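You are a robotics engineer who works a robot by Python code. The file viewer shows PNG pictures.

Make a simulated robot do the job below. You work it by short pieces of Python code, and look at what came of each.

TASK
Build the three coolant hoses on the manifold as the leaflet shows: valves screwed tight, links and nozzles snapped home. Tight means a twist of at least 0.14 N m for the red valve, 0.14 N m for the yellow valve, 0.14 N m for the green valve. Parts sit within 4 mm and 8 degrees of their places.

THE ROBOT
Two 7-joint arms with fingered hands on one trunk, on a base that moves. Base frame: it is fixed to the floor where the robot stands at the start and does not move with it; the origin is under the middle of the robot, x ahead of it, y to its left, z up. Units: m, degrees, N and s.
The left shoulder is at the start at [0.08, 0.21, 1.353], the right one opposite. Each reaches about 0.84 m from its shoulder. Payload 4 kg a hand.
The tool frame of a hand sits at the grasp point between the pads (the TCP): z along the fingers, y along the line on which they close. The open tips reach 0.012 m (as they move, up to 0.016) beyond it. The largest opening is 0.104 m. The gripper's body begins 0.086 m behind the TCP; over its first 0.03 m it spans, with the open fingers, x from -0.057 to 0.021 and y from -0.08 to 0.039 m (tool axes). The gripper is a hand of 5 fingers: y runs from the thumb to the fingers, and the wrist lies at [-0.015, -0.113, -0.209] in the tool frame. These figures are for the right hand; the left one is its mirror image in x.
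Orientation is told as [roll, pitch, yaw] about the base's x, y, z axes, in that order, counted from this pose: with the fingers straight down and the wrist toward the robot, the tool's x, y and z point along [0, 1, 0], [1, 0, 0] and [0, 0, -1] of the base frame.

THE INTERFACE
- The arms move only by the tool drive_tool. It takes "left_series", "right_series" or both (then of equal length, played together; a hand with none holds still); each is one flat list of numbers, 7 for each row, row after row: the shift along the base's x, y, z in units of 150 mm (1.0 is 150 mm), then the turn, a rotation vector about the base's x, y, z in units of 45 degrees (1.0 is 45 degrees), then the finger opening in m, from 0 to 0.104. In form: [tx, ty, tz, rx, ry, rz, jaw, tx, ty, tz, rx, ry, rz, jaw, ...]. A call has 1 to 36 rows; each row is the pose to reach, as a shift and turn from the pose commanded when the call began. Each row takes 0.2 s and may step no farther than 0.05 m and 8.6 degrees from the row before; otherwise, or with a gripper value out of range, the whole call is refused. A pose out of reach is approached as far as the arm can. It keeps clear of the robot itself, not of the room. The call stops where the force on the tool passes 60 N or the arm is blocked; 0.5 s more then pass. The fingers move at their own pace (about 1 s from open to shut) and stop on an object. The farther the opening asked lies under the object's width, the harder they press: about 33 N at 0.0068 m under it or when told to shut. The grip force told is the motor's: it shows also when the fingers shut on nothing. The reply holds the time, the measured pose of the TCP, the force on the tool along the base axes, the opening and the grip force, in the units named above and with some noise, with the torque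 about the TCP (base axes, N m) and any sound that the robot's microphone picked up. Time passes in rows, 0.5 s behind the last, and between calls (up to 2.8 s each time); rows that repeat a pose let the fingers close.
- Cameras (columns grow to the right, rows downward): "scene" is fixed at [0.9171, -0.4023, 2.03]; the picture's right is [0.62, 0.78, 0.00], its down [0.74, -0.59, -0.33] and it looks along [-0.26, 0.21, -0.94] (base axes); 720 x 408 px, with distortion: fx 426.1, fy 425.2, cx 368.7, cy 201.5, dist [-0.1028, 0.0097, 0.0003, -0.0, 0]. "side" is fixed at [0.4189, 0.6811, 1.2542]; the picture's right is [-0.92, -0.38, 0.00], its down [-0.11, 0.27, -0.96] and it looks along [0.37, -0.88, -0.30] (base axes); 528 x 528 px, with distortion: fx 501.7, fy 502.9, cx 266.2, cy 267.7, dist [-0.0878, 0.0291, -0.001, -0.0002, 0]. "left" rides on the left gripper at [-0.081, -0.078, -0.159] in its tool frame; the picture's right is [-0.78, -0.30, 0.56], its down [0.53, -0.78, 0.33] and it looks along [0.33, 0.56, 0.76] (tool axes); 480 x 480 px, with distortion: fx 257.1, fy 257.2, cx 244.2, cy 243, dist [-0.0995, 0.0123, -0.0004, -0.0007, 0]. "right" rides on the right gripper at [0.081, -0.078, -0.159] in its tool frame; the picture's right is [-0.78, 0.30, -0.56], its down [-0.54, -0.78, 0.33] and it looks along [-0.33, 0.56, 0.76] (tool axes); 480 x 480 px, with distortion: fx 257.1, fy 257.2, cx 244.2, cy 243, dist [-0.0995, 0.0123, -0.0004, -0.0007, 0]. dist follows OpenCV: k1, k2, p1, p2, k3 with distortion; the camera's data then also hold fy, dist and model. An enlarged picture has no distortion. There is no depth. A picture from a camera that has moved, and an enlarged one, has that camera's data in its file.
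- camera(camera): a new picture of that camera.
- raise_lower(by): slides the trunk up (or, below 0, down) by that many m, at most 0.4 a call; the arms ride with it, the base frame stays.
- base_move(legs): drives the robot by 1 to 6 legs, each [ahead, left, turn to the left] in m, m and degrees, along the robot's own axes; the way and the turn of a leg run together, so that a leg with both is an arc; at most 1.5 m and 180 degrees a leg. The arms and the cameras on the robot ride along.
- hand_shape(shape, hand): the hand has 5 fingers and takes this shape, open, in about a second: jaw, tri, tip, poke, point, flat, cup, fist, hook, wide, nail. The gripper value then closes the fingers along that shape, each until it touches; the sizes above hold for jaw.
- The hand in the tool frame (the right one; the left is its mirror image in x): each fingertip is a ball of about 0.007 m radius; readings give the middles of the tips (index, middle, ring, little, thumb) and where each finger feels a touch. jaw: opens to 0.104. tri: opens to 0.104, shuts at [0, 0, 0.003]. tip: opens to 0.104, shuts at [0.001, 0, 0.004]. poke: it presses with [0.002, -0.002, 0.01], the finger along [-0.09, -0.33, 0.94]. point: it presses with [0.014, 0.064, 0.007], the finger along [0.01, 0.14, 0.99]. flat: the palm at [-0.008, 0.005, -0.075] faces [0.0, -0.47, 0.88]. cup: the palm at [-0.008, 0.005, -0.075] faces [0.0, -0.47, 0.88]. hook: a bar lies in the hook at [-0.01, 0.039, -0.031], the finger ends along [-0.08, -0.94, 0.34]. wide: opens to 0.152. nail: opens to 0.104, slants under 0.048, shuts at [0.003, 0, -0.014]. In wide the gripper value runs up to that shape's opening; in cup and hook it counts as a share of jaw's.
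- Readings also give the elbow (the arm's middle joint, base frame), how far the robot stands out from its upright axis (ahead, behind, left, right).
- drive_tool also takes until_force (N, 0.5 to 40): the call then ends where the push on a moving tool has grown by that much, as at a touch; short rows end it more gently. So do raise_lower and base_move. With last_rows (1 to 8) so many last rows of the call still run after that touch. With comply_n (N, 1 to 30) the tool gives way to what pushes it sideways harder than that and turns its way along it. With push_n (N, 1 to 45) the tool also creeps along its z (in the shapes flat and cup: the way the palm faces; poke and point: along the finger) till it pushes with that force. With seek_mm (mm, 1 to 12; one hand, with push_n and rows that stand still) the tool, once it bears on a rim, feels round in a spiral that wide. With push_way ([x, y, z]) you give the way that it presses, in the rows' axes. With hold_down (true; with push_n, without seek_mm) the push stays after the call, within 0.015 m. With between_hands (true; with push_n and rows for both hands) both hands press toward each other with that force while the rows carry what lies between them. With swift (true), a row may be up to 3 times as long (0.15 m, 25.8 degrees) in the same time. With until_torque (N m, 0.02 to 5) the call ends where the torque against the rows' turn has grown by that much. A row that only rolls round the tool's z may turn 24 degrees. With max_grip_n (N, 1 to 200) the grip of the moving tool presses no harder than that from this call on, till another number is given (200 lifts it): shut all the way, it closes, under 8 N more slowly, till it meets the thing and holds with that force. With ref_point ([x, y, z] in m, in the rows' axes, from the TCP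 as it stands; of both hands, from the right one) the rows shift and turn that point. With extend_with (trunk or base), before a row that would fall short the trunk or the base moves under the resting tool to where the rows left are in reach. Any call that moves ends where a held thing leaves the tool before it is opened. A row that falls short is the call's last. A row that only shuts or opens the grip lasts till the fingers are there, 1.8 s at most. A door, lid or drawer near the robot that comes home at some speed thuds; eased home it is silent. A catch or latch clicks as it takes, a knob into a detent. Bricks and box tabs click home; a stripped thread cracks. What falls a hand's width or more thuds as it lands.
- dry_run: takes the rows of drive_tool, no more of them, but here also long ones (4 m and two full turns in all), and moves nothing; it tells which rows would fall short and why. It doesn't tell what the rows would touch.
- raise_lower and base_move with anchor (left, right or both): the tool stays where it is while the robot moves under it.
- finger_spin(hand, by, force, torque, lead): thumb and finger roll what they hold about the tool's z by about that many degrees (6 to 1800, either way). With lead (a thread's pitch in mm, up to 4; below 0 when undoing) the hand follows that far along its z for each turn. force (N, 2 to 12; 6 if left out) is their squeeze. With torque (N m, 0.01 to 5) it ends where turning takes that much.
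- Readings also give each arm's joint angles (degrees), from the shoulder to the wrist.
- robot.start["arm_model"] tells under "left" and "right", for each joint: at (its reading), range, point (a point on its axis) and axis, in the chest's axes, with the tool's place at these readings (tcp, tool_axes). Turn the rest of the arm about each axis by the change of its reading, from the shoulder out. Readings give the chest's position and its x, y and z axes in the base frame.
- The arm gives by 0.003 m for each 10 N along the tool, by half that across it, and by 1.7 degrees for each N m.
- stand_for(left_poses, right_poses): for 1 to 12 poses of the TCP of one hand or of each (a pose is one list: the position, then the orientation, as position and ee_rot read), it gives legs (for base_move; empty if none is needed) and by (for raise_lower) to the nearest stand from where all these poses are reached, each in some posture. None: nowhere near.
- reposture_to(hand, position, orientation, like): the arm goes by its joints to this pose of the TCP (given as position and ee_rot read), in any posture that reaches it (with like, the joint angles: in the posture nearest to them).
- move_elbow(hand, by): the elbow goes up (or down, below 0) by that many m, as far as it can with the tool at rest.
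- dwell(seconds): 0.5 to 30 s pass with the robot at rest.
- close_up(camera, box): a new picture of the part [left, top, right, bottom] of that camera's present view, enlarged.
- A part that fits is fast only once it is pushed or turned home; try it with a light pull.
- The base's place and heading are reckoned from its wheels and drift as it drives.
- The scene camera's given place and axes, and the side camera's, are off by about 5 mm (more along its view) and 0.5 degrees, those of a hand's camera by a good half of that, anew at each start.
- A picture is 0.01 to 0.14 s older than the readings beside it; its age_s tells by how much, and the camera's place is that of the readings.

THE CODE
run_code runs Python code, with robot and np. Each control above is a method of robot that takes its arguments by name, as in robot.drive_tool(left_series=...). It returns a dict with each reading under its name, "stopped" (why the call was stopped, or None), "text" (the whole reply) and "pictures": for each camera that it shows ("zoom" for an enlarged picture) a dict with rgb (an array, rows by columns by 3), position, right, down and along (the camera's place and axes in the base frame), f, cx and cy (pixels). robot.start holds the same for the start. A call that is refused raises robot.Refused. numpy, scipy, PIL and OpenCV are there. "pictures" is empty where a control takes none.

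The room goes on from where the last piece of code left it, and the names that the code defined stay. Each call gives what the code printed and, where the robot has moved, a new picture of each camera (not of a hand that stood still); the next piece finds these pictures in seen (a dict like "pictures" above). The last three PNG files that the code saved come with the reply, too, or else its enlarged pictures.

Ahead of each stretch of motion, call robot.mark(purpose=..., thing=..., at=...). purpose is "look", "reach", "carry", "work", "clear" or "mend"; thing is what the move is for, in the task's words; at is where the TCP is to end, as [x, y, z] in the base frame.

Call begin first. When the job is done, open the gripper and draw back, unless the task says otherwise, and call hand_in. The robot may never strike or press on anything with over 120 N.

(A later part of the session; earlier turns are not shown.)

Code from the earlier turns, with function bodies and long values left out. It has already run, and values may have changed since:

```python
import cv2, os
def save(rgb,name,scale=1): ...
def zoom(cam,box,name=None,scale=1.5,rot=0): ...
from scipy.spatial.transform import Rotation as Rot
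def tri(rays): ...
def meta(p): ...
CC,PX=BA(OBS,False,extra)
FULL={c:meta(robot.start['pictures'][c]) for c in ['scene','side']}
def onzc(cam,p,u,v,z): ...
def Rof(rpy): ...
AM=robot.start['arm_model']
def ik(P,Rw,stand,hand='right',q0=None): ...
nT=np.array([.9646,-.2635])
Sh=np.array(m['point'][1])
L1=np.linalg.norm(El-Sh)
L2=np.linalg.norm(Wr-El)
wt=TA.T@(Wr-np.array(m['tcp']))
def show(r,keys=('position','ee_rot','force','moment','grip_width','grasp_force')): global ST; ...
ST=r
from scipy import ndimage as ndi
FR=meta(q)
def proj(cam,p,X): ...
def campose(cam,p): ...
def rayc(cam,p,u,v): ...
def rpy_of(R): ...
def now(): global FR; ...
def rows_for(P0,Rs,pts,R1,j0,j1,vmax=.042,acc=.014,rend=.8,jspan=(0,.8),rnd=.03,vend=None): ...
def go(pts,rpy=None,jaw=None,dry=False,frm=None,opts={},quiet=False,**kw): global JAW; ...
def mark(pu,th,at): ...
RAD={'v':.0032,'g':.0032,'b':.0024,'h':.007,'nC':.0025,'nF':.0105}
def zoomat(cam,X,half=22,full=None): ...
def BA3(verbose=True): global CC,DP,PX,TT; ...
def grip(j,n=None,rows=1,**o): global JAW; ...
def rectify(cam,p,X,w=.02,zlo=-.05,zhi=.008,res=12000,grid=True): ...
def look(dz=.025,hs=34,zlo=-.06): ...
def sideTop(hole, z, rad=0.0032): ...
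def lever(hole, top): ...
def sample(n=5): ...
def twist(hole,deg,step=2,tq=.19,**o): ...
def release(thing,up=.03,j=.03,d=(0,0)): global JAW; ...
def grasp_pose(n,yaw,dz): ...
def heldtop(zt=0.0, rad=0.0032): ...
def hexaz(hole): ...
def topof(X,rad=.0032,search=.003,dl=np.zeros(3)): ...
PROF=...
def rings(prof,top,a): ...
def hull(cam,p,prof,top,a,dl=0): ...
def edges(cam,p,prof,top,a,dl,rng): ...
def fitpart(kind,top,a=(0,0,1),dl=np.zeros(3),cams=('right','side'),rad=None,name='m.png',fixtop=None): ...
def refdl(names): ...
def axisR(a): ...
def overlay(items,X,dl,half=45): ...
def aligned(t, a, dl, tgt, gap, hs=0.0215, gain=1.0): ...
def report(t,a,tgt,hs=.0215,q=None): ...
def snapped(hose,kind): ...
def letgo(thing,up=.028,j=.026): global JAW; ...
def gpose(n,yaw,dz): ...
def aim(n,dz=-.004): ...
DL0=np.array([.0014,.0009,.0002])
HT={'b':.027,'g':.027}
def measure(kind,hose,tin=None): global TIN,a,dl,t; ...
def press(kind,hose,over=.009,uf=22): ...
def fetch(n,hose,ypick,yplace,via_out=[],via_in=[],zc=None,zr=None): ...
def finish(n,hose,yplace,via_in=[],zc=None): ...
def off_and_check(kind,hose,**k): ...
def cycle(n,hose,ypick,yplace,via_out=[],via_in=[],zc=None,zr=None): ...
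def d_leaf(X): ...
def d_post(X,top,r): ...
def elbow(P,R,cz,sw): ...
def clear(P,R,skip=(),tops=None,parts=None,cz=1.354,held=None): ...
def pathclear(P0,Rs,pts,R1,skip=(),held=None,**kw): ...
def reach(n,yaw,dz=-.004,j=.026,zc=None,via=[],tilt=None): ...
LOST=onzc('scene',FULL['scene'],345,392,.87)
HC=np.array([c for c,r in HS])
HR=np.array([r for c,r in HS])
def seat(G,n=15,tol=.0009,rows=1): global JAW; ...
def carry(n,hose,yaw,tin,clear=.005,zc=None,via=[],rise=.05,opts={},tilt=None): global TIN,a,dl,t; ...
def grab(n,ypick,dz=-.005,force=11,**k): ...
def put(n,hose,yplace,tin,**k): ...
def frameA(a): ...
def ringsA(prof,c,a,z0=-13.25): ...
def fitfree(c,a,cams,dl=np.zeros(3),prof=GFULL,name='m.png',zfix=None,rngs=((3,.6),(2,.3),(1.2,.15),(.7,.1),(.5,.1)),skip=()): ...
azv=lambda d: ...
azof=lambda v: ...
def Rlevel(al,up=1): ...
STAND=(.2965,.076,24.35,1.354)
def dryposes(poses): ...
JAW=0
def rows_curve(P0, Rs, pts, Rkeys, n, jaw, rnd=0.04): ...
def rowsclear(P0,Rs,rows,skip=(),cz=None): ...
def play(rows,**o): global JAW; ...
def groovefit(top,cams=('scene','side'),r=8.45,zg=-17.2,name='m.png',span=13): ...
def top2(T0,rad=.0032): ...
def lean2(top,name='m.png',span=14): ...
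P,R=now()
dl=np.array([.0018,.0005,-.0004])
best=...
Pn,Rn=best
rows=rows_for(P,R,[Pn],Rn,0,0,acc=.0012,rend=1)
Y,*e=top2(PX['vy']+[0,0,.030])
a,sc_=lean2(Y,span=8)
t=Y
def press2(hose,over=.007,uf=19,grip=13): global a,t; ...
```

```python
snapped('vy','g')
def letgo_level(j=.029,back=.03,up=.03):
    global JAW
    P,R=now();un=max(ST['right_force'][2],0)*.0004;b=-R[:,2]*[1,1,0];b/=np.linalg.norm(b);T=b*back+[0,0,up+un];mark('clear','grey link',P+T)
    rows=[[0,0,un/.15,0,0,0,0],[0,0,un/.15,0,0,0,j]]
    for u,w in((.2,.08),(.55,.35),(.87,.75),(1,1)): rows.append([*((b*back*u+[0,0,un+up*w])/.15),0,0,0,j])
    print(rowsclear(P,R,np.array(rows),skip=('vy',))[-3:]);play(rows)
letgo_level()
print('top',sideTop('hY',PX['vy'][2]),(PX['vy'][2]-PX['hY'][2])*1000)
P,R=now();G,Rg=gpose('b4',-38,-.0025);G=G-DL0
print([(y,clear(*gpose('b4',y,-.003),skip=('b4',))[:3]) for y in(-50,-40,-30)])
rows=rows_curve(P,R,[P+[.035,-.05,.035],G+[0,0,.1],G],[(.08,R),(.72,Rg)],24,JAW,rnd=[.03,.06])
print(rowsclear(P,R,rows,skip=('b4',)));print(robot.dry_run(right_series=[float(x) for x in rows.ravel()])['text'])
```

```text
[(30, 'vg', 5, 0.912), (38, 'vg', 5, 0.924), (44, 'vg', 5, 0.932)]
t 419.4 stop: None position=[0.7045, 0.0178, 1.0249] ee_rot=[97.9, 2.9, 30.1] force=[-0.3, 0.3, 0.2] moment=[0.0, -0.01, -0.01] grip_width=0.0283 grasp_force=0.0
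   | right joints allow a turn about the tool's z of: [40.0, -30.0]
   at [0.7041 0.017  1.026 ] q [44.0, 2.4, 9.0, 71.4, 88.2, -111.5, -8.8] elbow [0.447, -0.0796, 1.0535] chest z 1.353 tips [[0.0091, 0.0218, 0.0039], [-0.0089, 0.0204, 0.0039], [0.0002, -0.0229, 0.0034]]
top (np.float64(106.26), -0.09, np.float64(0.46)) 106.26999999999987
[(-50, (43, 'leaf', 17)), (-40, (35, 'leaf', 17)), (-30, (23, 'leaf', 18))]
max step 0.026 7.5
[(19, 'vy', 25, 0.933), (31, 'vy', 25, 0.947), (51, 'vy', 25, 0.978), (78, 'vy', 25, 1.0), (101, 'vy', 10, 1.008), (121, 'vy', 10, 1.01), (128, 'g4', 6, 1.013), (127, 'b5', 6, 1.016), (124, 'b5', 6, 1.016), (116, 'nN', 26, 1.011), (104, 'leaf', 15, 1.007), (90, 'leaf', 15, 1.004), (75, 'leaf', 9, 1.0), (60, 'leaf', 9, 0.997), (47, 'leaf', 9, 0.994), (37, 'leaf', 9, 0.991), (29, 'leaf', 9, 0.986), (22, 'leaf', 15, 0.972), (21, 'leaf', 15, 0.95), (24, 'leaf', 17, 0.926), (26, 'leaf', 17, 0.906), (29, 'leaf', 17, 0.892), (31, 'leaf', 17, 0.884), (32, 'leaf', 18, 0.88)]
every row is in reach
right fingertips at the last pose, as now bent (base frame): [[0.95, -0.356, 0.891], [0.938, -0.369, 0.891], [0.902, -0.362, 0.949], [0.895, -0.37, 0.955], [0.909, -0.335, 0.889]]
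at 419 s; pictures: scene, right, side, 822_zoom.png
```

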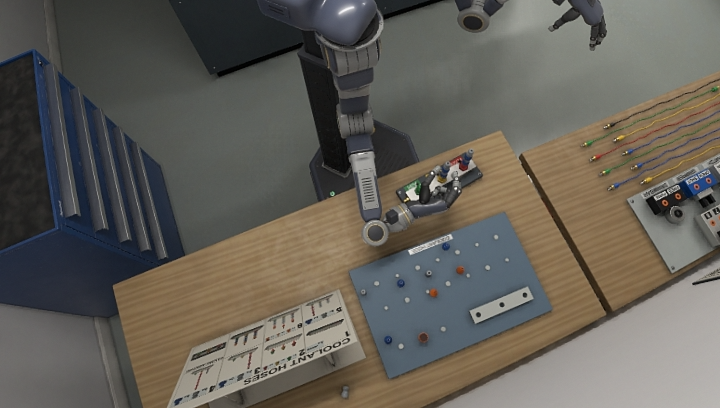

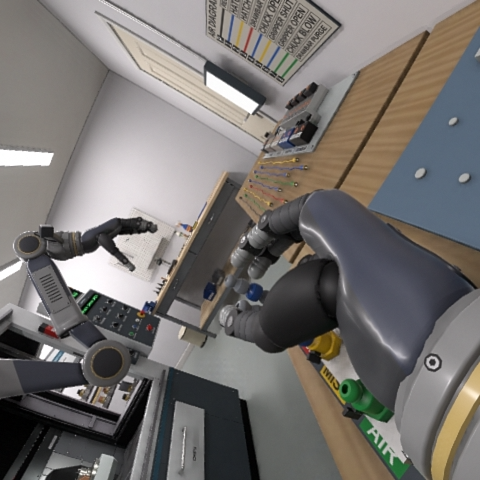

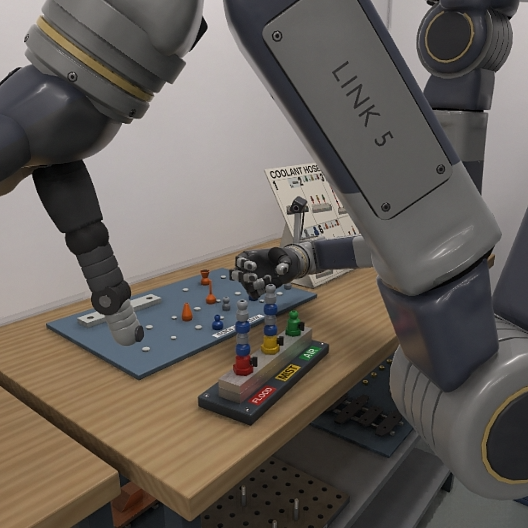

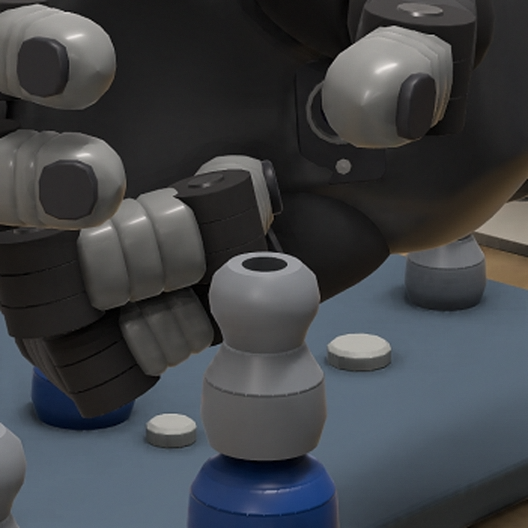

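```python
def close_on(n,dz,force=11):
    P,G,s=aim(n,dz)
    assert s>.2 and np.linalg.norm(P-G)<.0055,'aim'
    seat(P+(G-P)*.9,force,rows=2)
    tch=ST.get('right_touch') or [None]*5
    P,R=now();off,s=heldtop(dz-.001,RAD.get(n,RAD.get(n[0])));print('held top',(off*1000).round(1),round(s,2))
    assert tch[0] and tch[1] and tch[4] and ST['right_grasp_force']>7,'grip'
    return off
mark('reach','blue link',G)
play(rows)
off=close_on('b4',-.0022)
```

```text
t 424.7 stop: None position=[0.9275, -0.3499, 0.8923] ee_rot=[0.1, -4.2, -37.6] force=[-0.9, 0.5, -0.8] moment=[0.02, -0.03, -0.02] grip_width=0.0283 grasp_force=0.1
   | right joints allow a turn about the tool's z of: [90.0, -90.0]
   at [ 0.9271 -0.3489  0.893 ] q [53.0, 25.7, 0.5, 64.1, -7.5, -49.0, 11.3] elbow [0.5512, -0.1366, 1.075] chest z 1.3531 tips [[0.0091, 0.0218, 0.0039], [-0.0089, 0.0204, 0.0039], [0.0002, -0.0229, 0.0034]]
dl [ 0.8  1.4 -0. ] [('b4', np.float64(0.4)), ('nF', np.float64(0.4))]
aim err [-1.4  1.4 -1.1] 0.32
t 426.7 stop: None force=[0.8, -0.5, 1.9] grip_width=0.0026 grasp_force=8.7
   | right_mean force: [-0.42, -0.14, 0.85]
   | right_touch: [[0.0056, 0.005, 0.0032], [-0.0053, 0.005, 0.0093], -, -, [0.0008, -0.005, 0.004]]
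   | right joints allow a turn about the tool's z of: [90.0, -90.0]
   tips [[0.0086, 0.0081, 0.0042], [-0.0092, 0.0068, 0.0038], [-0.0007, -0.0109, 0.0033]]
held top [ 0.   2.3 -3.1] 0.27
at 427 s; pictures: scene, right, side, p.png
```

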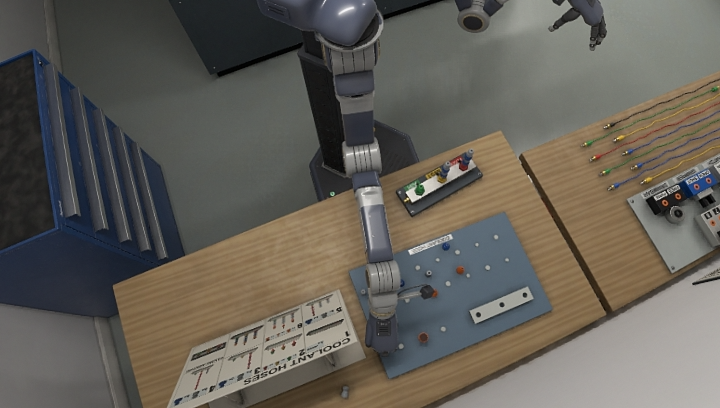

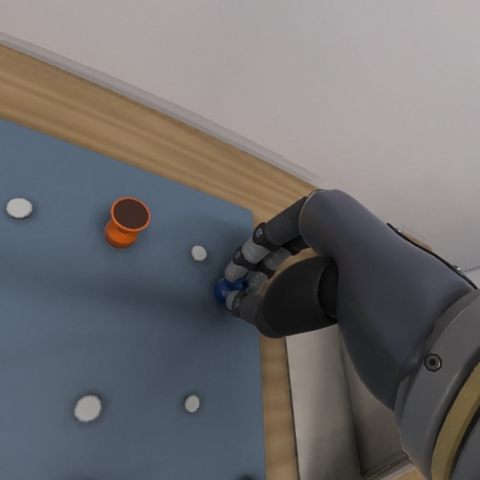

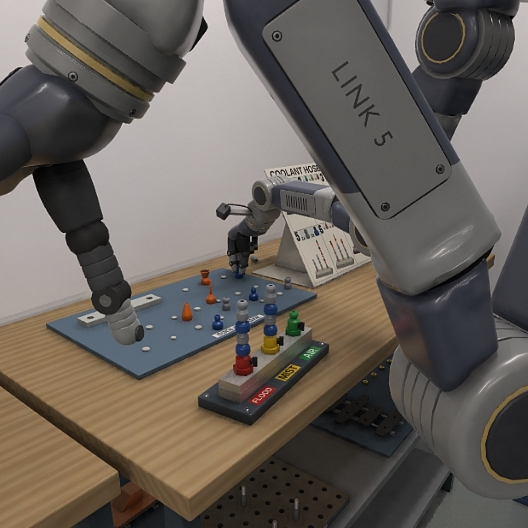

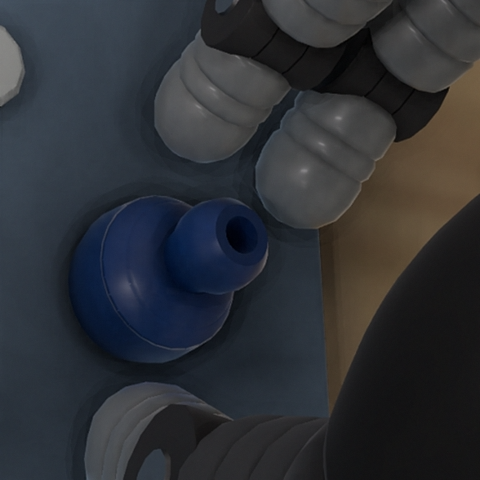

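```python
P,R=now();tin=np.array([0,.0035,-.0033]);R1=Rof([0,-8,30]);H=PX['vy']-DL0-R1@tin+[0,0,.032]
for zc in(.06,.08):
    pts=[P+[0,0,zc],P+[-.02,.07,.13],H+[0,0,.028],H];kw=dict(rnd=[.05,.05,.02],acc=.012,vend=.008)
    rw=np.array(rows_for(P,R,pts,R1,0,0,**kw)).reshape(-1,7);print([c[:2] for c in rowsclear(P,R,rw,skip=('b4',))])
    print(robot.dry_run(right_series=[float(x) for x in rw.ravel()])['text'].split('\n')[0])
put('b4','vy',30,tin,zc=.06,via=[P+[-.02,.07,.13]],tilt=-8)
```

```text
[(26, 'leaf'), (20, 'leaf'), (18, 'leaf'), (33, 'leaf'), (57, 'leaf'), (86, 'leaf'), (111, 'nN'), (116, 'nN'), (129, 'nN'), (145, 'g4'), (129, 'vg'), (107, 'vy'), (74, 'vy'), (51, 'vy'), (43, 'vy'), (34, 'vy'), (22, 'vy'), (17, 'vy')]
every row is in reach
[(26, 'leaf'), (20, 'leaf'), (14, 'leaf'), (26, 'leaf'), (52, 'leaf'), (82, 'leaf'), (111, 'nN'), (115, 'nN'), (128, 'nN'), (144, 'g4'), (130, 'vg'), (109, 'vy'), (75, 'vy'), (52, 'vy'), (43, 'vy'), (34, 'vy'), (22, 'vy'), (17, 'vy')]
every row is in reach
carry clearance (4, 'vy', 29, 17)
t 430.7 stop: None position=[0.6816, 0.0463, 1.0399] ee_rot=[-0.1, -8.2, 30.1] force=[0.2, -0.9, -0.9] moment=[0.01, 0.0, -0.01] grip_width=0.0002 grasp_force=10.8
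   | right_touch: [[0.0074, 0.0061, 0.0045], [-0.0045, 0.002, 0.0043], -, -, [0.0019, -0.003, 0.0024]]
   | right joints allow a turn about the tool's z of: [0.0, -70.0]
   at [0.6831 0.0469 1.0407] [-0.   -8.2  29.91] err mm [0.2 3.4 0.2] q [34.3, -27.8, -23.4, 139.2, 5.8, -71.0, -22.9] elbow [0.2993, -0.064, 1.0984] chest z 1.3542
   tips [[0.0106, 0.009, 0.0055], [-0.0091, 0.0048, 0.0028], [-0.0005, -0.0079, 0.0027]]
dl [0.3 0.5 0.4] [('vr', np.float64(0.1)), ('vg', np.float64(0.0)), ('g4', np.float64(0.1)), ('b5', np.float64(0.1))]
top [-1.3  4.  33.1] socket [-1.9  5.6 11.7] lean [ 1.6 -4.2] lean in tool [-4.5  7.5] top in tool [ 1.1  3.8 -3.9] 0.029
Traceback (most recent call last):
  File "code84", line 7, in <module>
    put('b4','vy',30,tin,zc=.06,via=[P+[-.02,.07,.13]],tilt=-8)
    ~~~^^^^^^^^^^^^^^^^^^^^^^^^^^^^^^^^^^^^^^^^^^^^^^^^^^^^^^^^
  File "code68", line 6, in put
    assert q<.08 and np.linalg.norm(e[:2])<.005 and np.degrees(np.linalg.norm(a[:2]))<6.5,'hover'
           ^^^^^^^^^^^^^^^^^^^^^^^^^^^^^^^^^^^^^^^^^^^^^^^^^^^^^^^^^^^^^^^^^^^^^^^^^^^^^^
AssertionError: hover
at 431 s; pictures: scene, right, side, m.png
```

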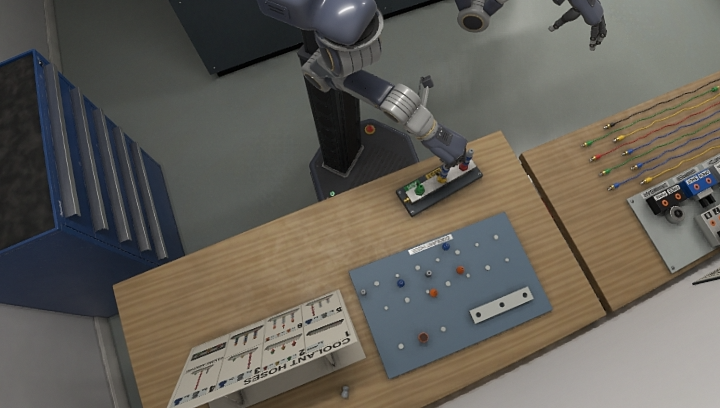

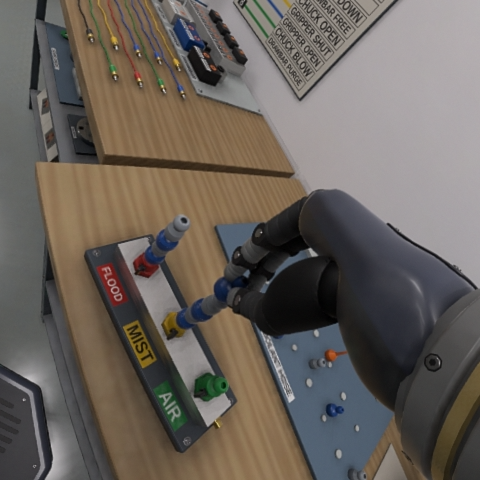

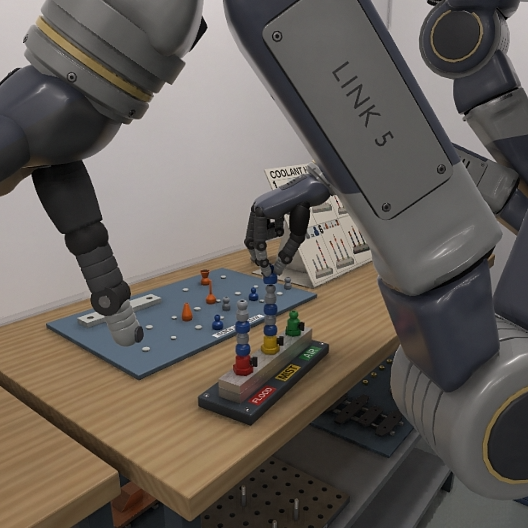

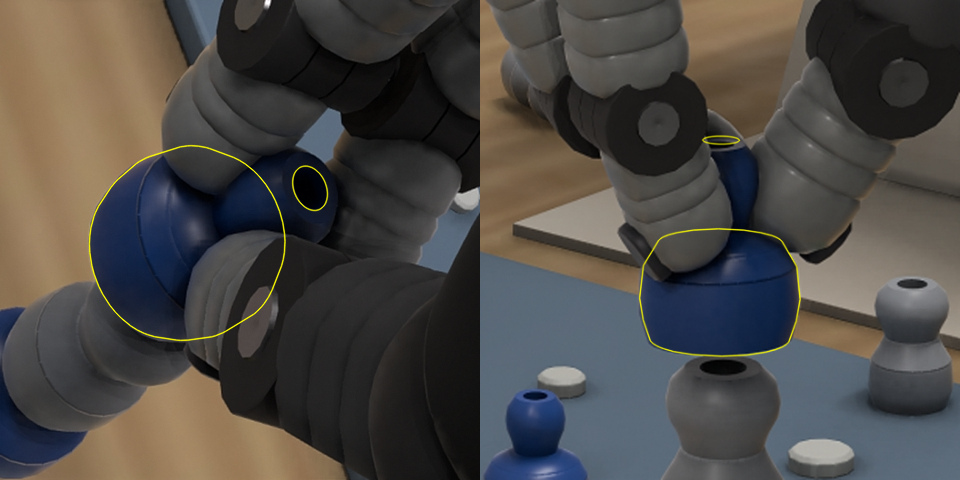

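```python
def realign(kind,hose,gap=.0085):
    Pn,Rn=aligned(t,a,dl,PX[hose],gap,HT[kind]-.0055)
    go([Pn],rpy_of(Rn),acc=.004);return measure(kind,hose)
q=realign('b','vy')
```

```text
t 431.6 stop: None position=[0.6842, 0.0417, 1.0382] ee_rot=[-4.7, -7.3, 30.6] force=[-0.3, 0.1, -0.3] moment=[0.0, 0.04, 0.03] grip_width=0.0004 grasp_force=11.2
   | right_touch: [[0.0074, 0.0073, 0.0046], [-0.0044, 0.0037, 0.004], -, -, [0.0008, -0.0027, 0.0027]]
   | right joints allow a turn about the tool's z of: [0.0, -70.0]
   at [0.6837 0.0428 1.0386] [-4.71 -7.38 30.6 ] err mm [-0.8  0.2  0.8] q [32.7, -28.5, -25.8, 139.2, -1.3, -69.3, -22.2] elbow [0.2952, -0.0651, 1.0964] chest z 1.3542
dl [ 0.3 -0.3 -0.4] [('vr', np.float64(0.2)), ('vg', np.float64(0.1)), ('g4', np.float64(0.2)), ('b5', np.float64(0.3))]
top [-0.4 -0.8 29.7] socket [-0.6 -0.7  8.2] lean [ 0.5 -0.2] lean in tool [-5.1  7.7] top in tool [ 0.7  4.  -3.6] 0.037
at 432 s; pictures: scene, right, side, m.png
```

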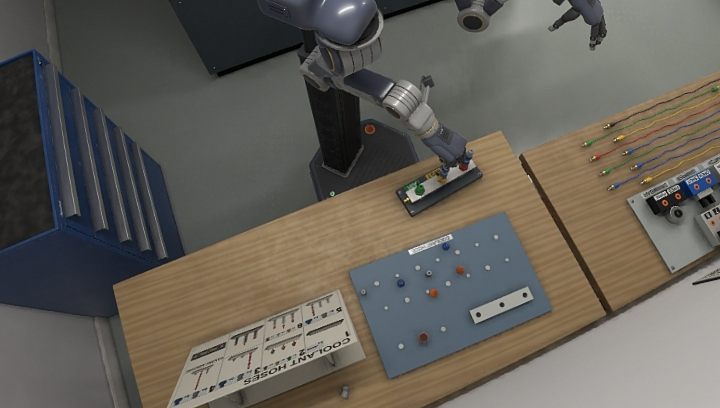

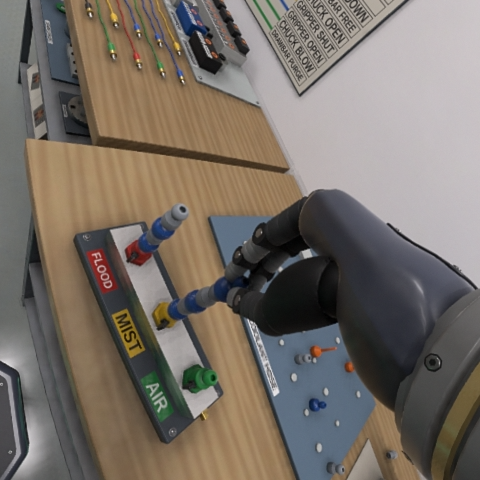

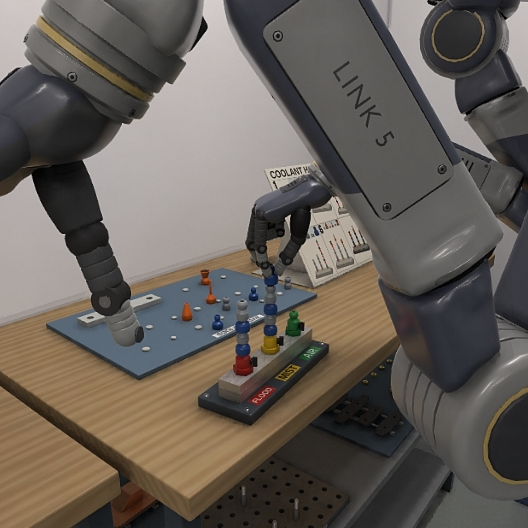

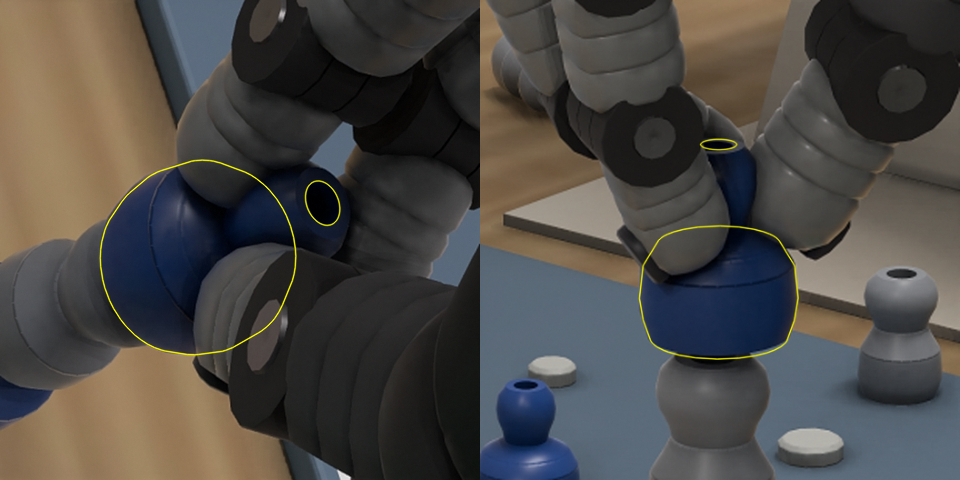

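```python
ok=press('b','vy',over=.008)
if ok: snapped('vy','b');off_and_check('b','vy',j=.028)
zc=zoomat('scene',LOST,14)
c3_,a3_,q=fitfree([.9643,-.5158,.8705],azv(134),('scene',),name='b.png',zfix=.8700);print(c3_.round(4),azof(a3_),q)
```

```text
t 433.8 stop: None position=[0.6846, 0.0403, 1.0247] force=[0.2, -0.1, 14.3] grip_width=0.0008 grasp_force=11.1
   | right_touch: [[0.0067, 0.0058, 0.0039], [-0.0043, 0.0013, 0.0072], -, -, [0.0006, -0.0036, 0.0025]]
   | right joints allow a turn about the tool's z of: [0.0, -70.0]
   | heard: snap
dl [1.3 1.4 0.2] [('vr', np.float64(0.2)), ('vg', np.float64(0.1)), ('g4', np.float64(0.2)), ('b5', np.float64(0.2))]
top [ 0.9 -1.2 17.3] socket [ 0.7 -0.8 -4.2] lean [ 0.5 -0.9] lean in tool [-6.1  8.6] top in tool [ 0.4  4.2 -3.7] 0.037
HOME
t 436.3 stop: None position=[0.6844, 0.0417, 1.0527] force=[-0.3, 0.0, -0.5] grip_width=0.0303
   | right joints allow a turn about the tool's z of: [10.0, -60.0]
top at (np.float64(123.25), -0.11, np.float64(0.42)) expected 123.27
[ 0.9643 -0.5151  0.87  ] 134.1 0.035
at 436 s; pictures: scene, right, side, m.png, b.png
```

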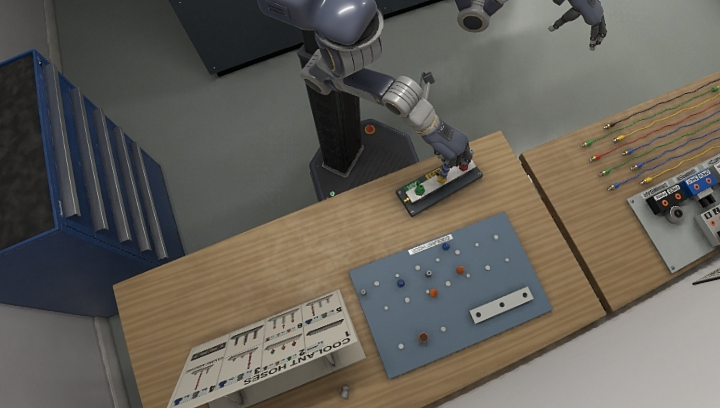

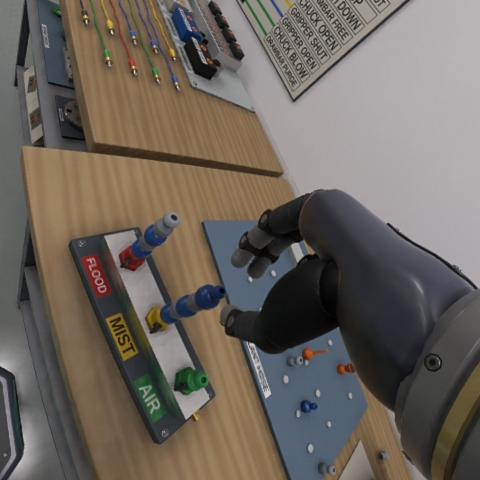

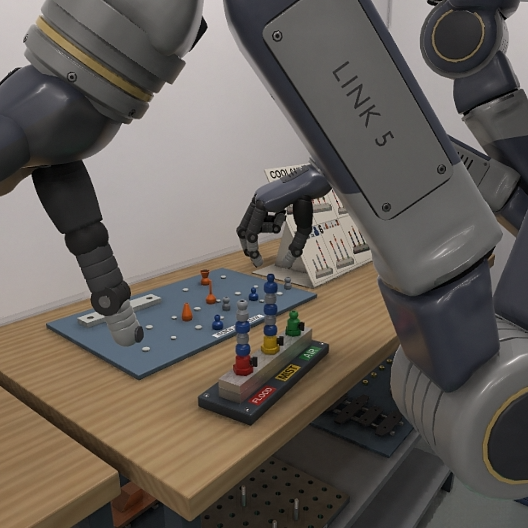

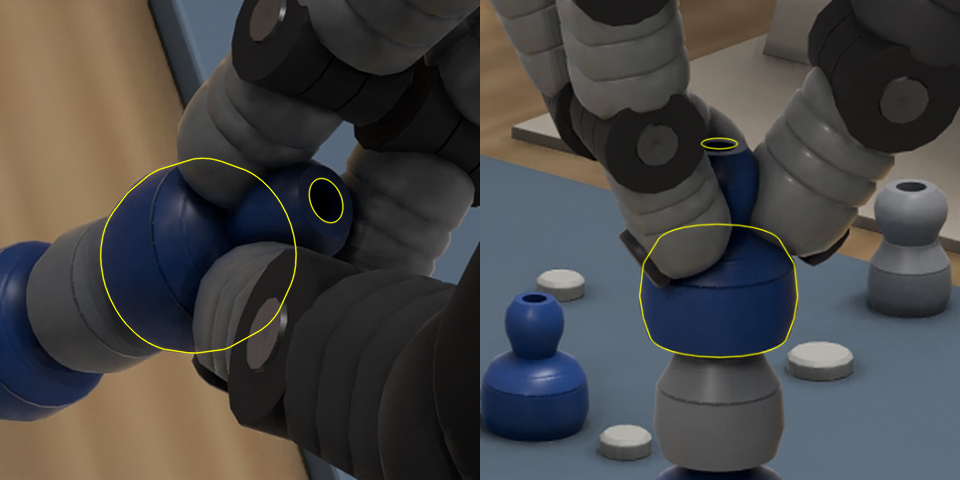

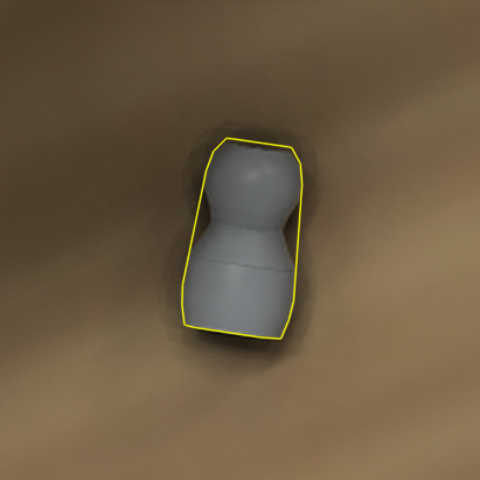

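```python
now()
pl=meta(robot.start['pictures']['left']);pl['old']=True
Wp,e=tri([rayc('left',pl,175,91),rayc('right',FR,293,101),rayc('scene',FULL['scene'],693,283)]);print('poster corner',Wp.round(3),np.round(e,3),'n',Wp[:2]@nT)
for uv in[(605,313),(430,405)]: X=onzc('scene',FULL['scene'],*uv,.862);print('back edge n',X[:2]@nT)
zb=zoom('scene',[160,290,440,408],'a.png',1.8)
zs=zoom('side',[240,160,340,300],'b.png',1.4)
```

```text
poster corner [1.335 0.349 0.975] [0.002 0.002 0.   ] n 1.1954251375113916
back edge n 1.1724858252981372
back edge n 1.1819151184493968
at 436 s; pictures: a.png, b.png
```

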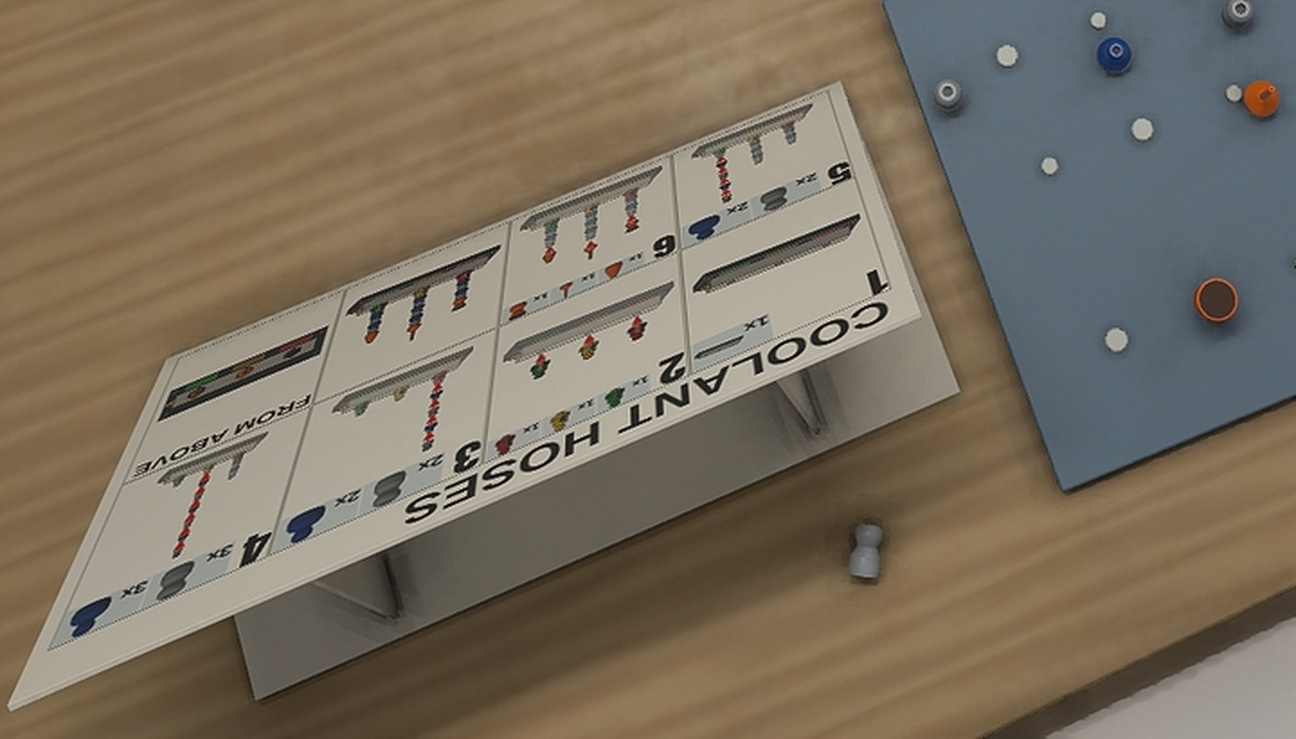

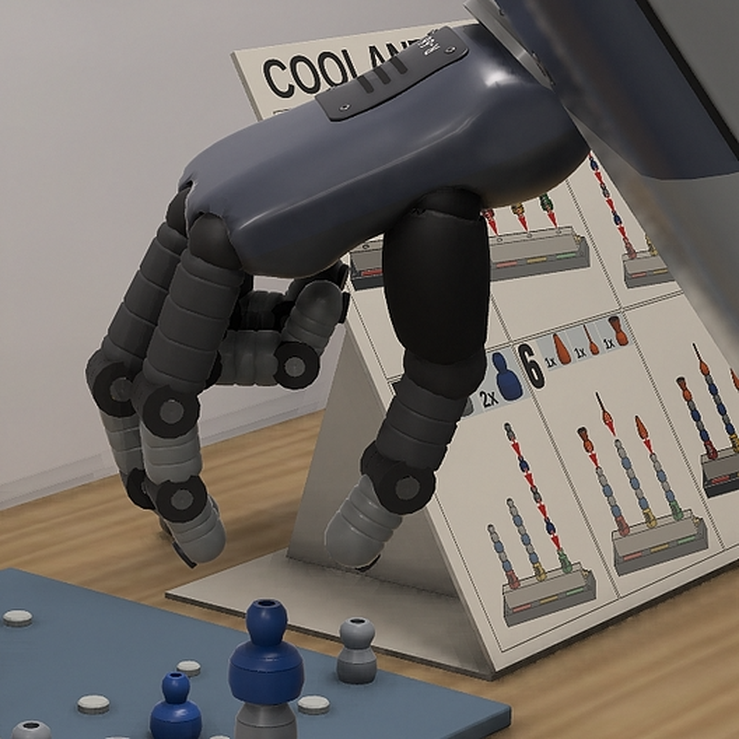

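```python
ps=robot.camera(camera='scene')['pictures']['scene'];save(ps['rgb'],'s.png',2)
pd=robot.camera(camera='side')['pictures']['side'];save(pd['rgb'],'d.png',1.5)
pr=robot.camera(camera='right')['pictures']['right'];save(pr['rgb'],'r.png',1.5)
```

```text
at 436 s; pictures: s.png, d.png, r.png
```

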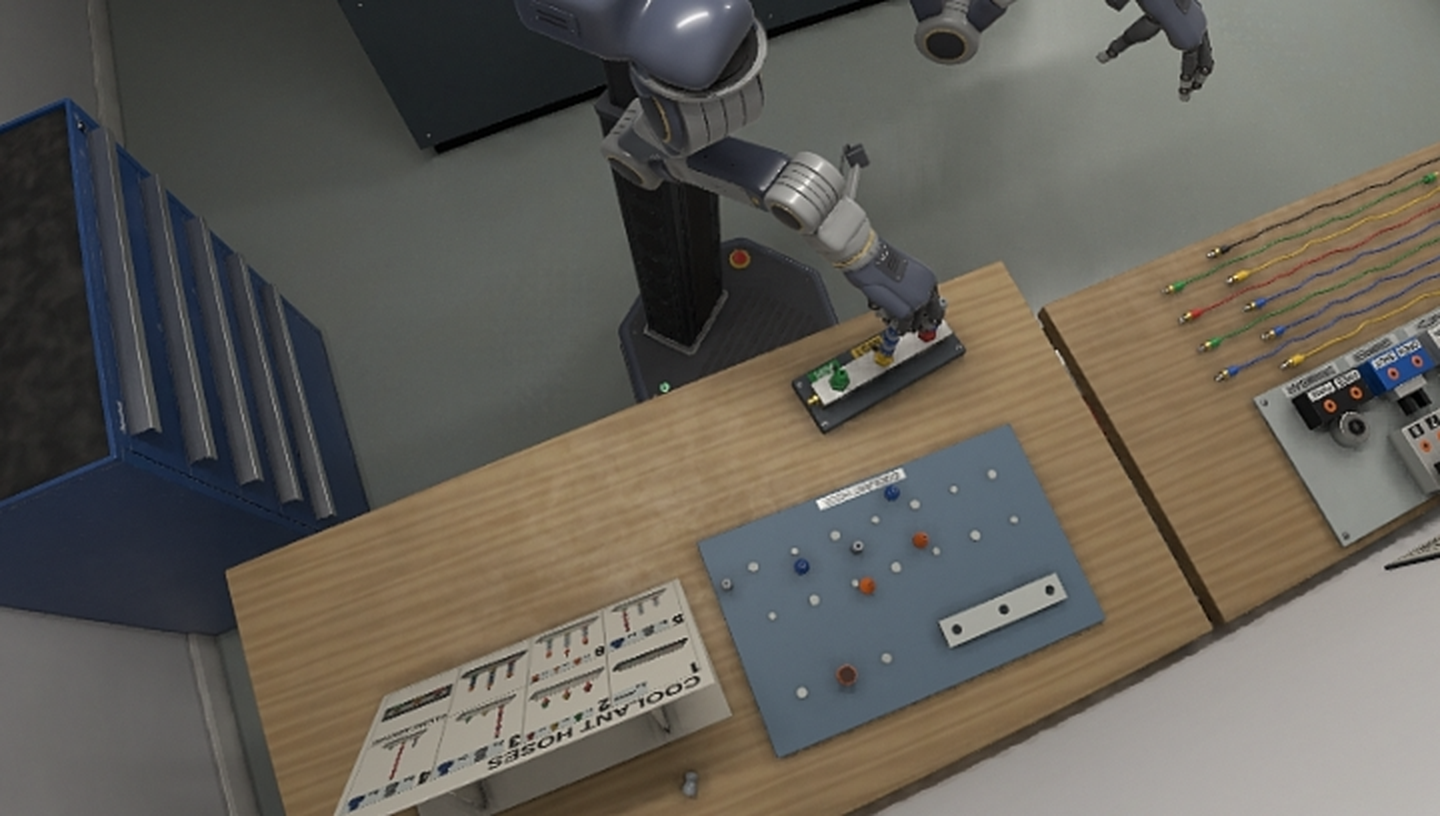

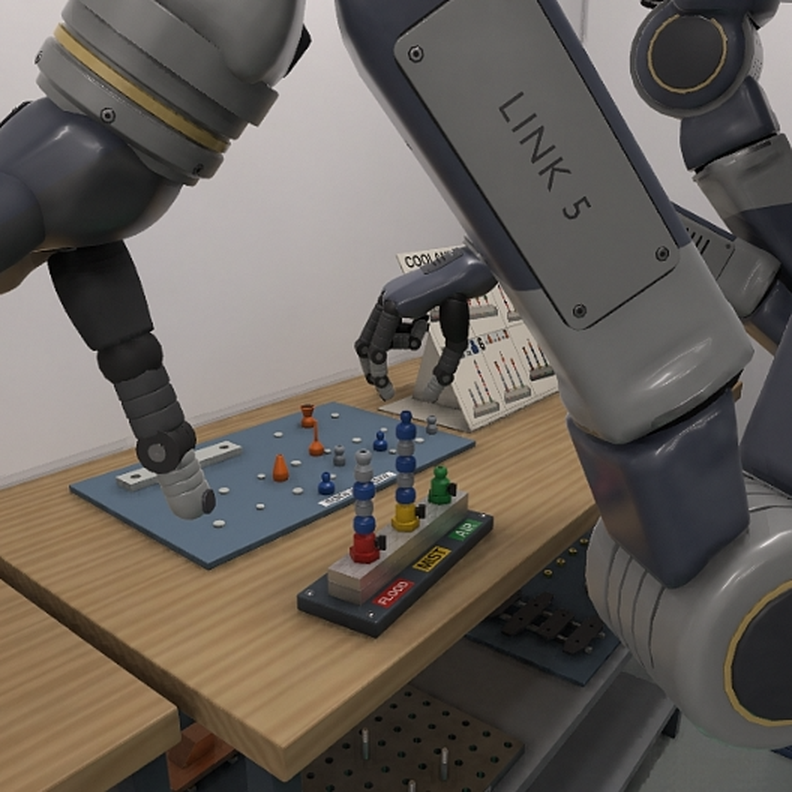

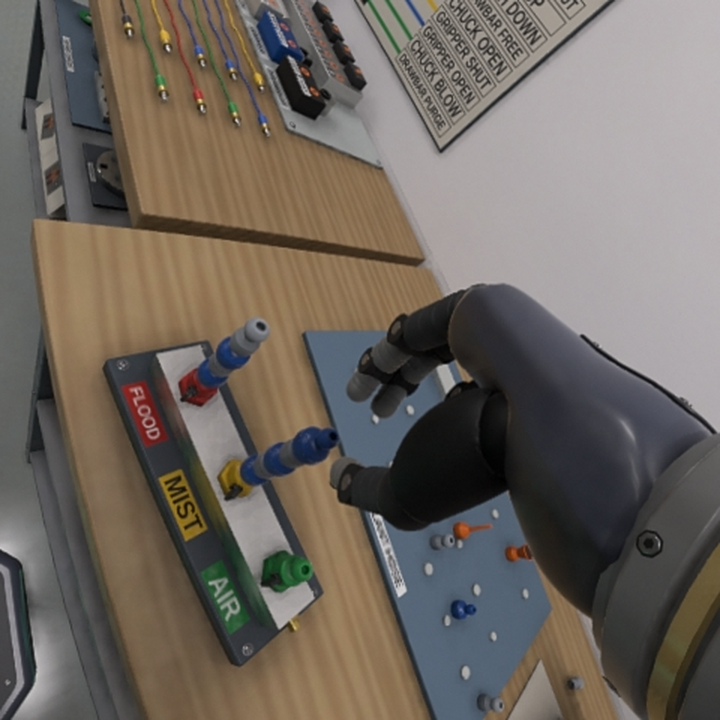

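```python
print(np.c_[HC,HR].round(3).tolist());print(L1,L2,Sh,wt)
print(AM['right']['range'],AM['left']['range'])
print(ST['right_fingertips'],ST['right_joint angles'],ST['left_position'],ST['left_ee_rot'],ST['left_joint angles'],ST['chest position'])
for n,dz in(('g4',-.005),('g7',-.005),('b6',-.0022),('b5',-.0022)):
    print(n)
    for y in range(-90,91,10):
        G,R=gpose(n,y,dz);q,e,el=ik(G,R,STAND,q0=np.array(ST['right_joint angles']))
        print('  ',y,clear(G,R,skip=(n,)),round(e,1),q.round(0))
```

```text
[[0.004, 0.04, -0.035, 0.011], [0.006, 0.038, -0.058, 0.011], [0.008, 0.033, -0.08, 0.013], [-0.026, 0.003, -0.037, 0.009], [-0.028, 0.028, -0.042, 0.011], [-0.039, 0.0, -0.046, 0.009], [-0.046, 0.02, -0.052, 0.01], [-0.011, 0.033, -0.075, 0.012], [-0.029, 0.03, -0.078, 0.012], [-0.046, 0.022, -0.08, 0.012], [0.0, -0.021, 0.003, 0.009], [0.0, -0.03, -0.015, 0.011], [0.0, -0.035, -0.045, 0.013], [0.0, -0.04, -0.07, 0.02], [-0.002, -0.045, -0.095, 0.024], [-0.035, 0.0, -0.1, 0.024], [0.0, 0.0, -0.1, 0.024], [-0.035, -0.03, -0.115, 0.024], [-0.015, -0.06, -0.138, 0.045], [-0.015, -0.085, -0.172, 0.048], [-0.015, -0.113, -0.209, 0.058], [0.081, -0.078, -0.159, 0.028], [0.04, -0.085, -0.165, 0.02], [0.007, 0.018, 0.004, 0.008], [0.007, 0.029, -0.012, 0.01], [-0.009, 0.018, 0.005, 0.008], [-0.01, 0.031, -0.011, 0.01], [-0.011, 0.042, -0.035, 0.011], [-0.011, 0.038, -0.058, 0.011]]
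0.3007290807354686 0.30067462480229357 [ 0.0767 -0.2101  0.0003] [-0.01500029 -0.11350081 -0.20920011]
[[-107.0, 107.0], [-66.0, 124.0], [-147.0, 147.0], [2.0, 147.0], [-164.0, 164.0], [-115.0, 115.0], [-172.0, 172.0]] [[-107.0, 107.0], [-66.0, 124.0], [-147.0, 147.0], [2.0, 147.0], [-164.0, 164.0], [-115.0, 115.0], [-172.0, 172.0]]
[[0.009, 0.021, 0.0039], [-0.0078, 0.0215, 0.0044], [-0.0246, -0.007, -0.056], [-0.0368, -0.0072, -0.0622], [-0.0003, -0.022, 0.0029]] [32.1, -26.7, -26.7, 141.1, -2.3, -72.1, -20.6] [0.646, 0.5072, 1.1401] [0.0, 0.1, 24.3] [13.8, 34.2, -4.7, 110.4, 8.5, -107.6, -3.8] [0.2961, 0.0758, 1.3538]
g4
   -90 (23, 'nN', 23, np.float64(0.481)) 0.0 [ 24.  24. -13.  66. -36. -98.  99.]
   -80 (21, 'nN', 23, np.float64(0.462)) 0.0 [ 27.  20. -15.  72. -37. -92.  91.]
   -70 (19, 'nN', 23, np.float64(0.443)) 0.0 [ 29.  15. -16.  77. -37. -85.  82.]
   -60 (16, 'nN', 0, np.float64(0.427)) 0.0 [ 32.  11. -17.  82. -36. -78.  72.]
   -50 (11, 'nN', 0, np.float64(0.412)) 0.0 [ 36.   8. -17.  86. -33. -70.  61.]
   -40 (8, 'nN', 0, np.float64(0.401)) 0.0 [ 39.   5. -16.  89. -28. -63.  48.]
   -30 (6, 'nN', 0, np.float64(0.393)) 0.0 [ 42.   3. -15.  91. -20. -57.  32.]
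   -20 (6, 'nN', 27, np.float64(0.39)) 0.0 [ 45.   2. -13.  92. -10. -53.  15.]
   -10 (4, 'nN', 27, np.float64(0.39)) 0.0 [ 48.   2. -11.  91.   3. -52.  -4.]
   0 (4, 'nN', 27, np.float64(0.395)) 0.0 [ 50.   3.  -9.  90.  14. -54. -21.]
   10 (8, 'nN', 27, np.float64(0.404)) 0.0 [ 53.   5.  -8.  88.  24. -58. -37.]
   20 (10, 'nN', 4, np.float64(0.417)) 0.0 [ 55.   8.  -7.  85.  31. -64. -50.]
   30 (9, 'nN', 4, np.float64(0.432)) 0.0 [ 56.  12.  -6.  81.  37. -70. -61.]
   40 (11, 'nN', 4, np.float64(0.449)) 0.0 [ 57.  16.  -6.  76.  40. -76. -71.]
   50 (14, 'nN', 4, np.float64(0.468)) 0.0 [ 57.  21.  -6.  70.  43. -82. -80.]
   60 (13, 'nN', 5, np.float64(0.488)) 0.0 [ 57.  25.  -6.  64.  44. -87. -88.]
   70 (11, 'nN', 5, np.float64(0.507)) 0.0 [ 56.  30.  -6.  57.  44. -92. -96.]
   80 (11, 'nN', 5, np.float64(0.526)) 0.0 [  55.   35.   -7.   50.   44.  -96. -105.]
   90 (13, 'nN', 5, np.float64(0.544)) 0.0 [  53.   40.   -7.   43.   43.  -99. -113.]
g7
   -90 (5, 'leaf', 27, np.float64(0.433)) 0.0 [ 48.  12.  -6.  80. -39. -81.  75.]
   -80 (5, 'leaf', 27, np.float64(0.418)) 0.0 [ 49.   9.  -5.  84. -36. -73.  65.]
   -70 (7, 'leaf', 27, np.float64(0.405)) 0.0 [ 52.   5.  -4.  88. -32. -66.  53.]
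   -60 (8, 'leaf', 4, np.float64(0.395)) 0.0 [ 54.   3.  -3.  90. -25. -59.  39.]
   -50 (7, 'leaf', 4, np.float64(0.39)) 0.0 [ 57.   2.  -1.  92. -15. -54.  23.]
   -40 (5, 'leaf', 6, np.float64(0.388)) 0.0 [ 60.   1.   1.  92.  -4. -52.   5.]
   -30 (-1, 'leaf', 6, np.float64(0.391)) 0.0 [ 62.   2.   3.  91.   9. -53. -13.]
   -20 (-4, 'leaf', 6, np.float64(0.398)) 0.0 [ 65.   4.   4.  89.  19. -56. -30.]
   -10 (-1, 'leaf', 9, np.float64(0.409)) 0.0 [ 68.   7.   5.  87.  27. -62. -45.]
   0 (0, 'leaf', 9, np.float64(0.423)) 0.0 [ 71.  10.   5.  83.  33. -68. -57.]
   10 (5, 'leaf', 9, np.float64(0.44)) 0.0 [ 73.  14.   5.  78.  37. -75. -68.]
   20 (4, 'leaf', 15, np.float64(0.458)) 0.0 [ 75.  18.   4.  73.  39. -81. -77.]
   30 (2, 'leaf', 15, np.float64(0.477)) 0.0 [ 76.  23.   3.  67.  40. -86. -86.]
   40 (3, 'leaf', 15, np.float64(0.496)) 0.0 [ 77.  27.   1.  61.  41. -91. -94.]
   50 (-2, 'leaf', 17, np.float64(0.515)) 0.0 [  77.   32.   -0.   54.   40.  -96. -102.]
   60 (-8, 'leaf', 17, np.float64(0.534)) 0.0 [  77.   37.   -2.   47.   40.  -99. -110.]
   70 (-11, 'leaf', 17, np.float64(0.551)) 0.0 [  76.   42.   -3.   40.   38. -102. -118.]
   80 (-19, 'leaf', 18, np.float64(0.567)) 0.0 [  74.   47.   -4.   32.   36. -104. -127.]
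   90 (-30, 'leaf', 18, np.float64(0.58)) 0.0 [  72.   52.   -5.   23.   33. -105. -135.]
b6
   -90 (9, 'vy', 31, np.float64(0.477)) 85.8 [105. -18. -90.  90. -60. -86.  99.]
   -80 (7, 'vy', 31, np.float64(0.458)) 67.8 [105. -18. -90.  90. -60. -82.  91.]
   -70 (9, 'vy', 30, np.float64(0.439)) 0.0 [ 18.  15. -21.  79. -36. -96.  93.]
   -60 (10, 'vy', 30, np.float64(0.421)) 0.0 [ 22.  11. -23.  84. -37. -89.  84.]
   -50 (16, 'vy', 29, np.float64(0.404)) 0.0 [ 26.   6. -25.  88. -37. -82.  74.]
   -40 (21, 'vy', 20, np.float64(0.389)) 0.0 [ 31.   2. -25.  92. -35. -73.  63.]
   -30 (28, 'vy', 20, np.float64(0.377)) 0.0 [ 35.  -1. -25.  95. -31. -65.  50.]
   -20 (29, 'nC', 24, np.float64(0.369)) 0.0 [ 39.  -4. -24.  97. -24. -58.  35.]
   -10 (29, 'nC', 26, np.float64(0.364)) 0.0 [ 42.  -5. -21.  98. -13. -53.  17.]
   0 (27, 'nC', 26, np.float64(0.364)) 0.0 [ 43.  -5. -17.  98.  -0. -52.  -2.]
   10 (26, 'nC', 26, np.float64(0.368)) 0.0 [ 45.  -4. -14.  97.  12. -54. -20.]
   20 (26, 'nC', 26, np.float64(0.376)) 0.0 [ 46.  -2. -12.  95.  22. -58. -36.]
   30 (28, 'nC', 26, np.float64(0.388)) 0.0 [ 48.   2. -11.  92.  30. -64. -49.]
   40 (31, 'nC', 26, np.float64(0.402)) 0.0 [ 50.   5. -11.  89.  36. -70. -60.]
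   50 (34, 'nC', 4, np.float64(0.419)) 0.0 [ 50.   9. -10.  84.  40. -77. -69.]
   60 (36, 'nC', 4, np.float64(0.437)) 0.0 [ 50.  14. -11.  79.  43. -83. -77.]
   70 (37, 'nC', 6, np.float64(0.455)) 0.0 [ 50.  18. -11.  74.  45. -88. -85.]
   80 (36, 'nC', 5, np.float64(0.474)) 0.0 [ 49.  23. -11.  68.  46. -93. -93.]
   90 (35, 'nC', 5, np.float64(0.493)) 0.0 [  48.   27.  -12.   62.   46.  -98. -100.]
b5
   -90 (29, 'g4', 11, np.float64(0.453)) 0.0 [ 35.  18. -11.  74. -38. -92.  89.]
   -80 (33, 'g4', 11, np.float64(0.435)) 0.0 [ 37.  14. -12.  80. -38. -85.  80.]
   -70 (38, 'g4', 11, np.float64(0.419)) 0.0 [ 40.  10. -12.  84. -37. -78.  70.]
   -60 (43, 'g4', 11, np.float64(0.404)) 0.0 [ 43.   6. -12.  88. -33. -70.  59.]
   -50 (49, 'g4', 11, np.float64(0.393)) 0.0 [ 46.   3. -11.  91. -28. -63.  46.]
   -40 (55, 'g4', 11, np.float64(0.386)) 0.0 [ 49.   1.  -9.  93. -20. -57.  30.]
   -30 (59, 'g7', 6, np.float64(0.383)) 0.0 [ 51.   0.  -7.  93.  -9. -53.  13.]
   -20 (56, 'g4', 23, np.float64(0.384)) 0.0 [ 54.   1.  -5.  93.   4. -52.  -6.]
   -10 (53, 'g4', 24, np.float64(0.389)) 0.0 [ 56.   2.  -3.  92.  15. -55. -23.]
   0 (49, 'g4', 24, np.float64(0.399)) 0.0 [ 59.   4.  -2.  89.  24. -60. -39.]
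   10 (45, 'g4', 24, np.float64(0.411)) 0.0 [ 61.   8.  -1.  86.  31. -66. -52.]
   20 (41, 'g4', 24, np.float64(0.427)) 0.0 [ 63.  11.  -1.  82.  36. -72. -63.]
   30 (38, 'g4', 24, np.float64(0.444)) 0.0 [ 64.  15.  -1.  77.  39. -78. -72.]
   40 (36, 'g4', 24, np.float64(0.463)) 0.0 [ 65.  20.  -2.  72.  41. -84. -81.]
   50 (34, 'g4', 24, np.float64(0.483)) 0.0 [ 66.  24.  -3.  66.  42. -89. -89.]
   60 (27, 'leaf', 20, np.float64(0.502)) 0.0 [ 65.  29.  -4.  59.  43. -94. -97.]
   70 (8, 'leaf', 20, np.float64(0.521)) 0.0 [  65.   34.   -5.   52.   42.  -98. -105.]
   80 (-9, 'leaf', 20, np.float64(0.538)) 0.0 [  63.   38.   -6.   45.   41. -101. -113.]
   90 (-18, 'leaf', 20, np.float64(0.555)) 0.0 [  62.   43.   -7.   38.   39. -104. -122.]
at 436 s; pictures: none, as the robot has not moved
```

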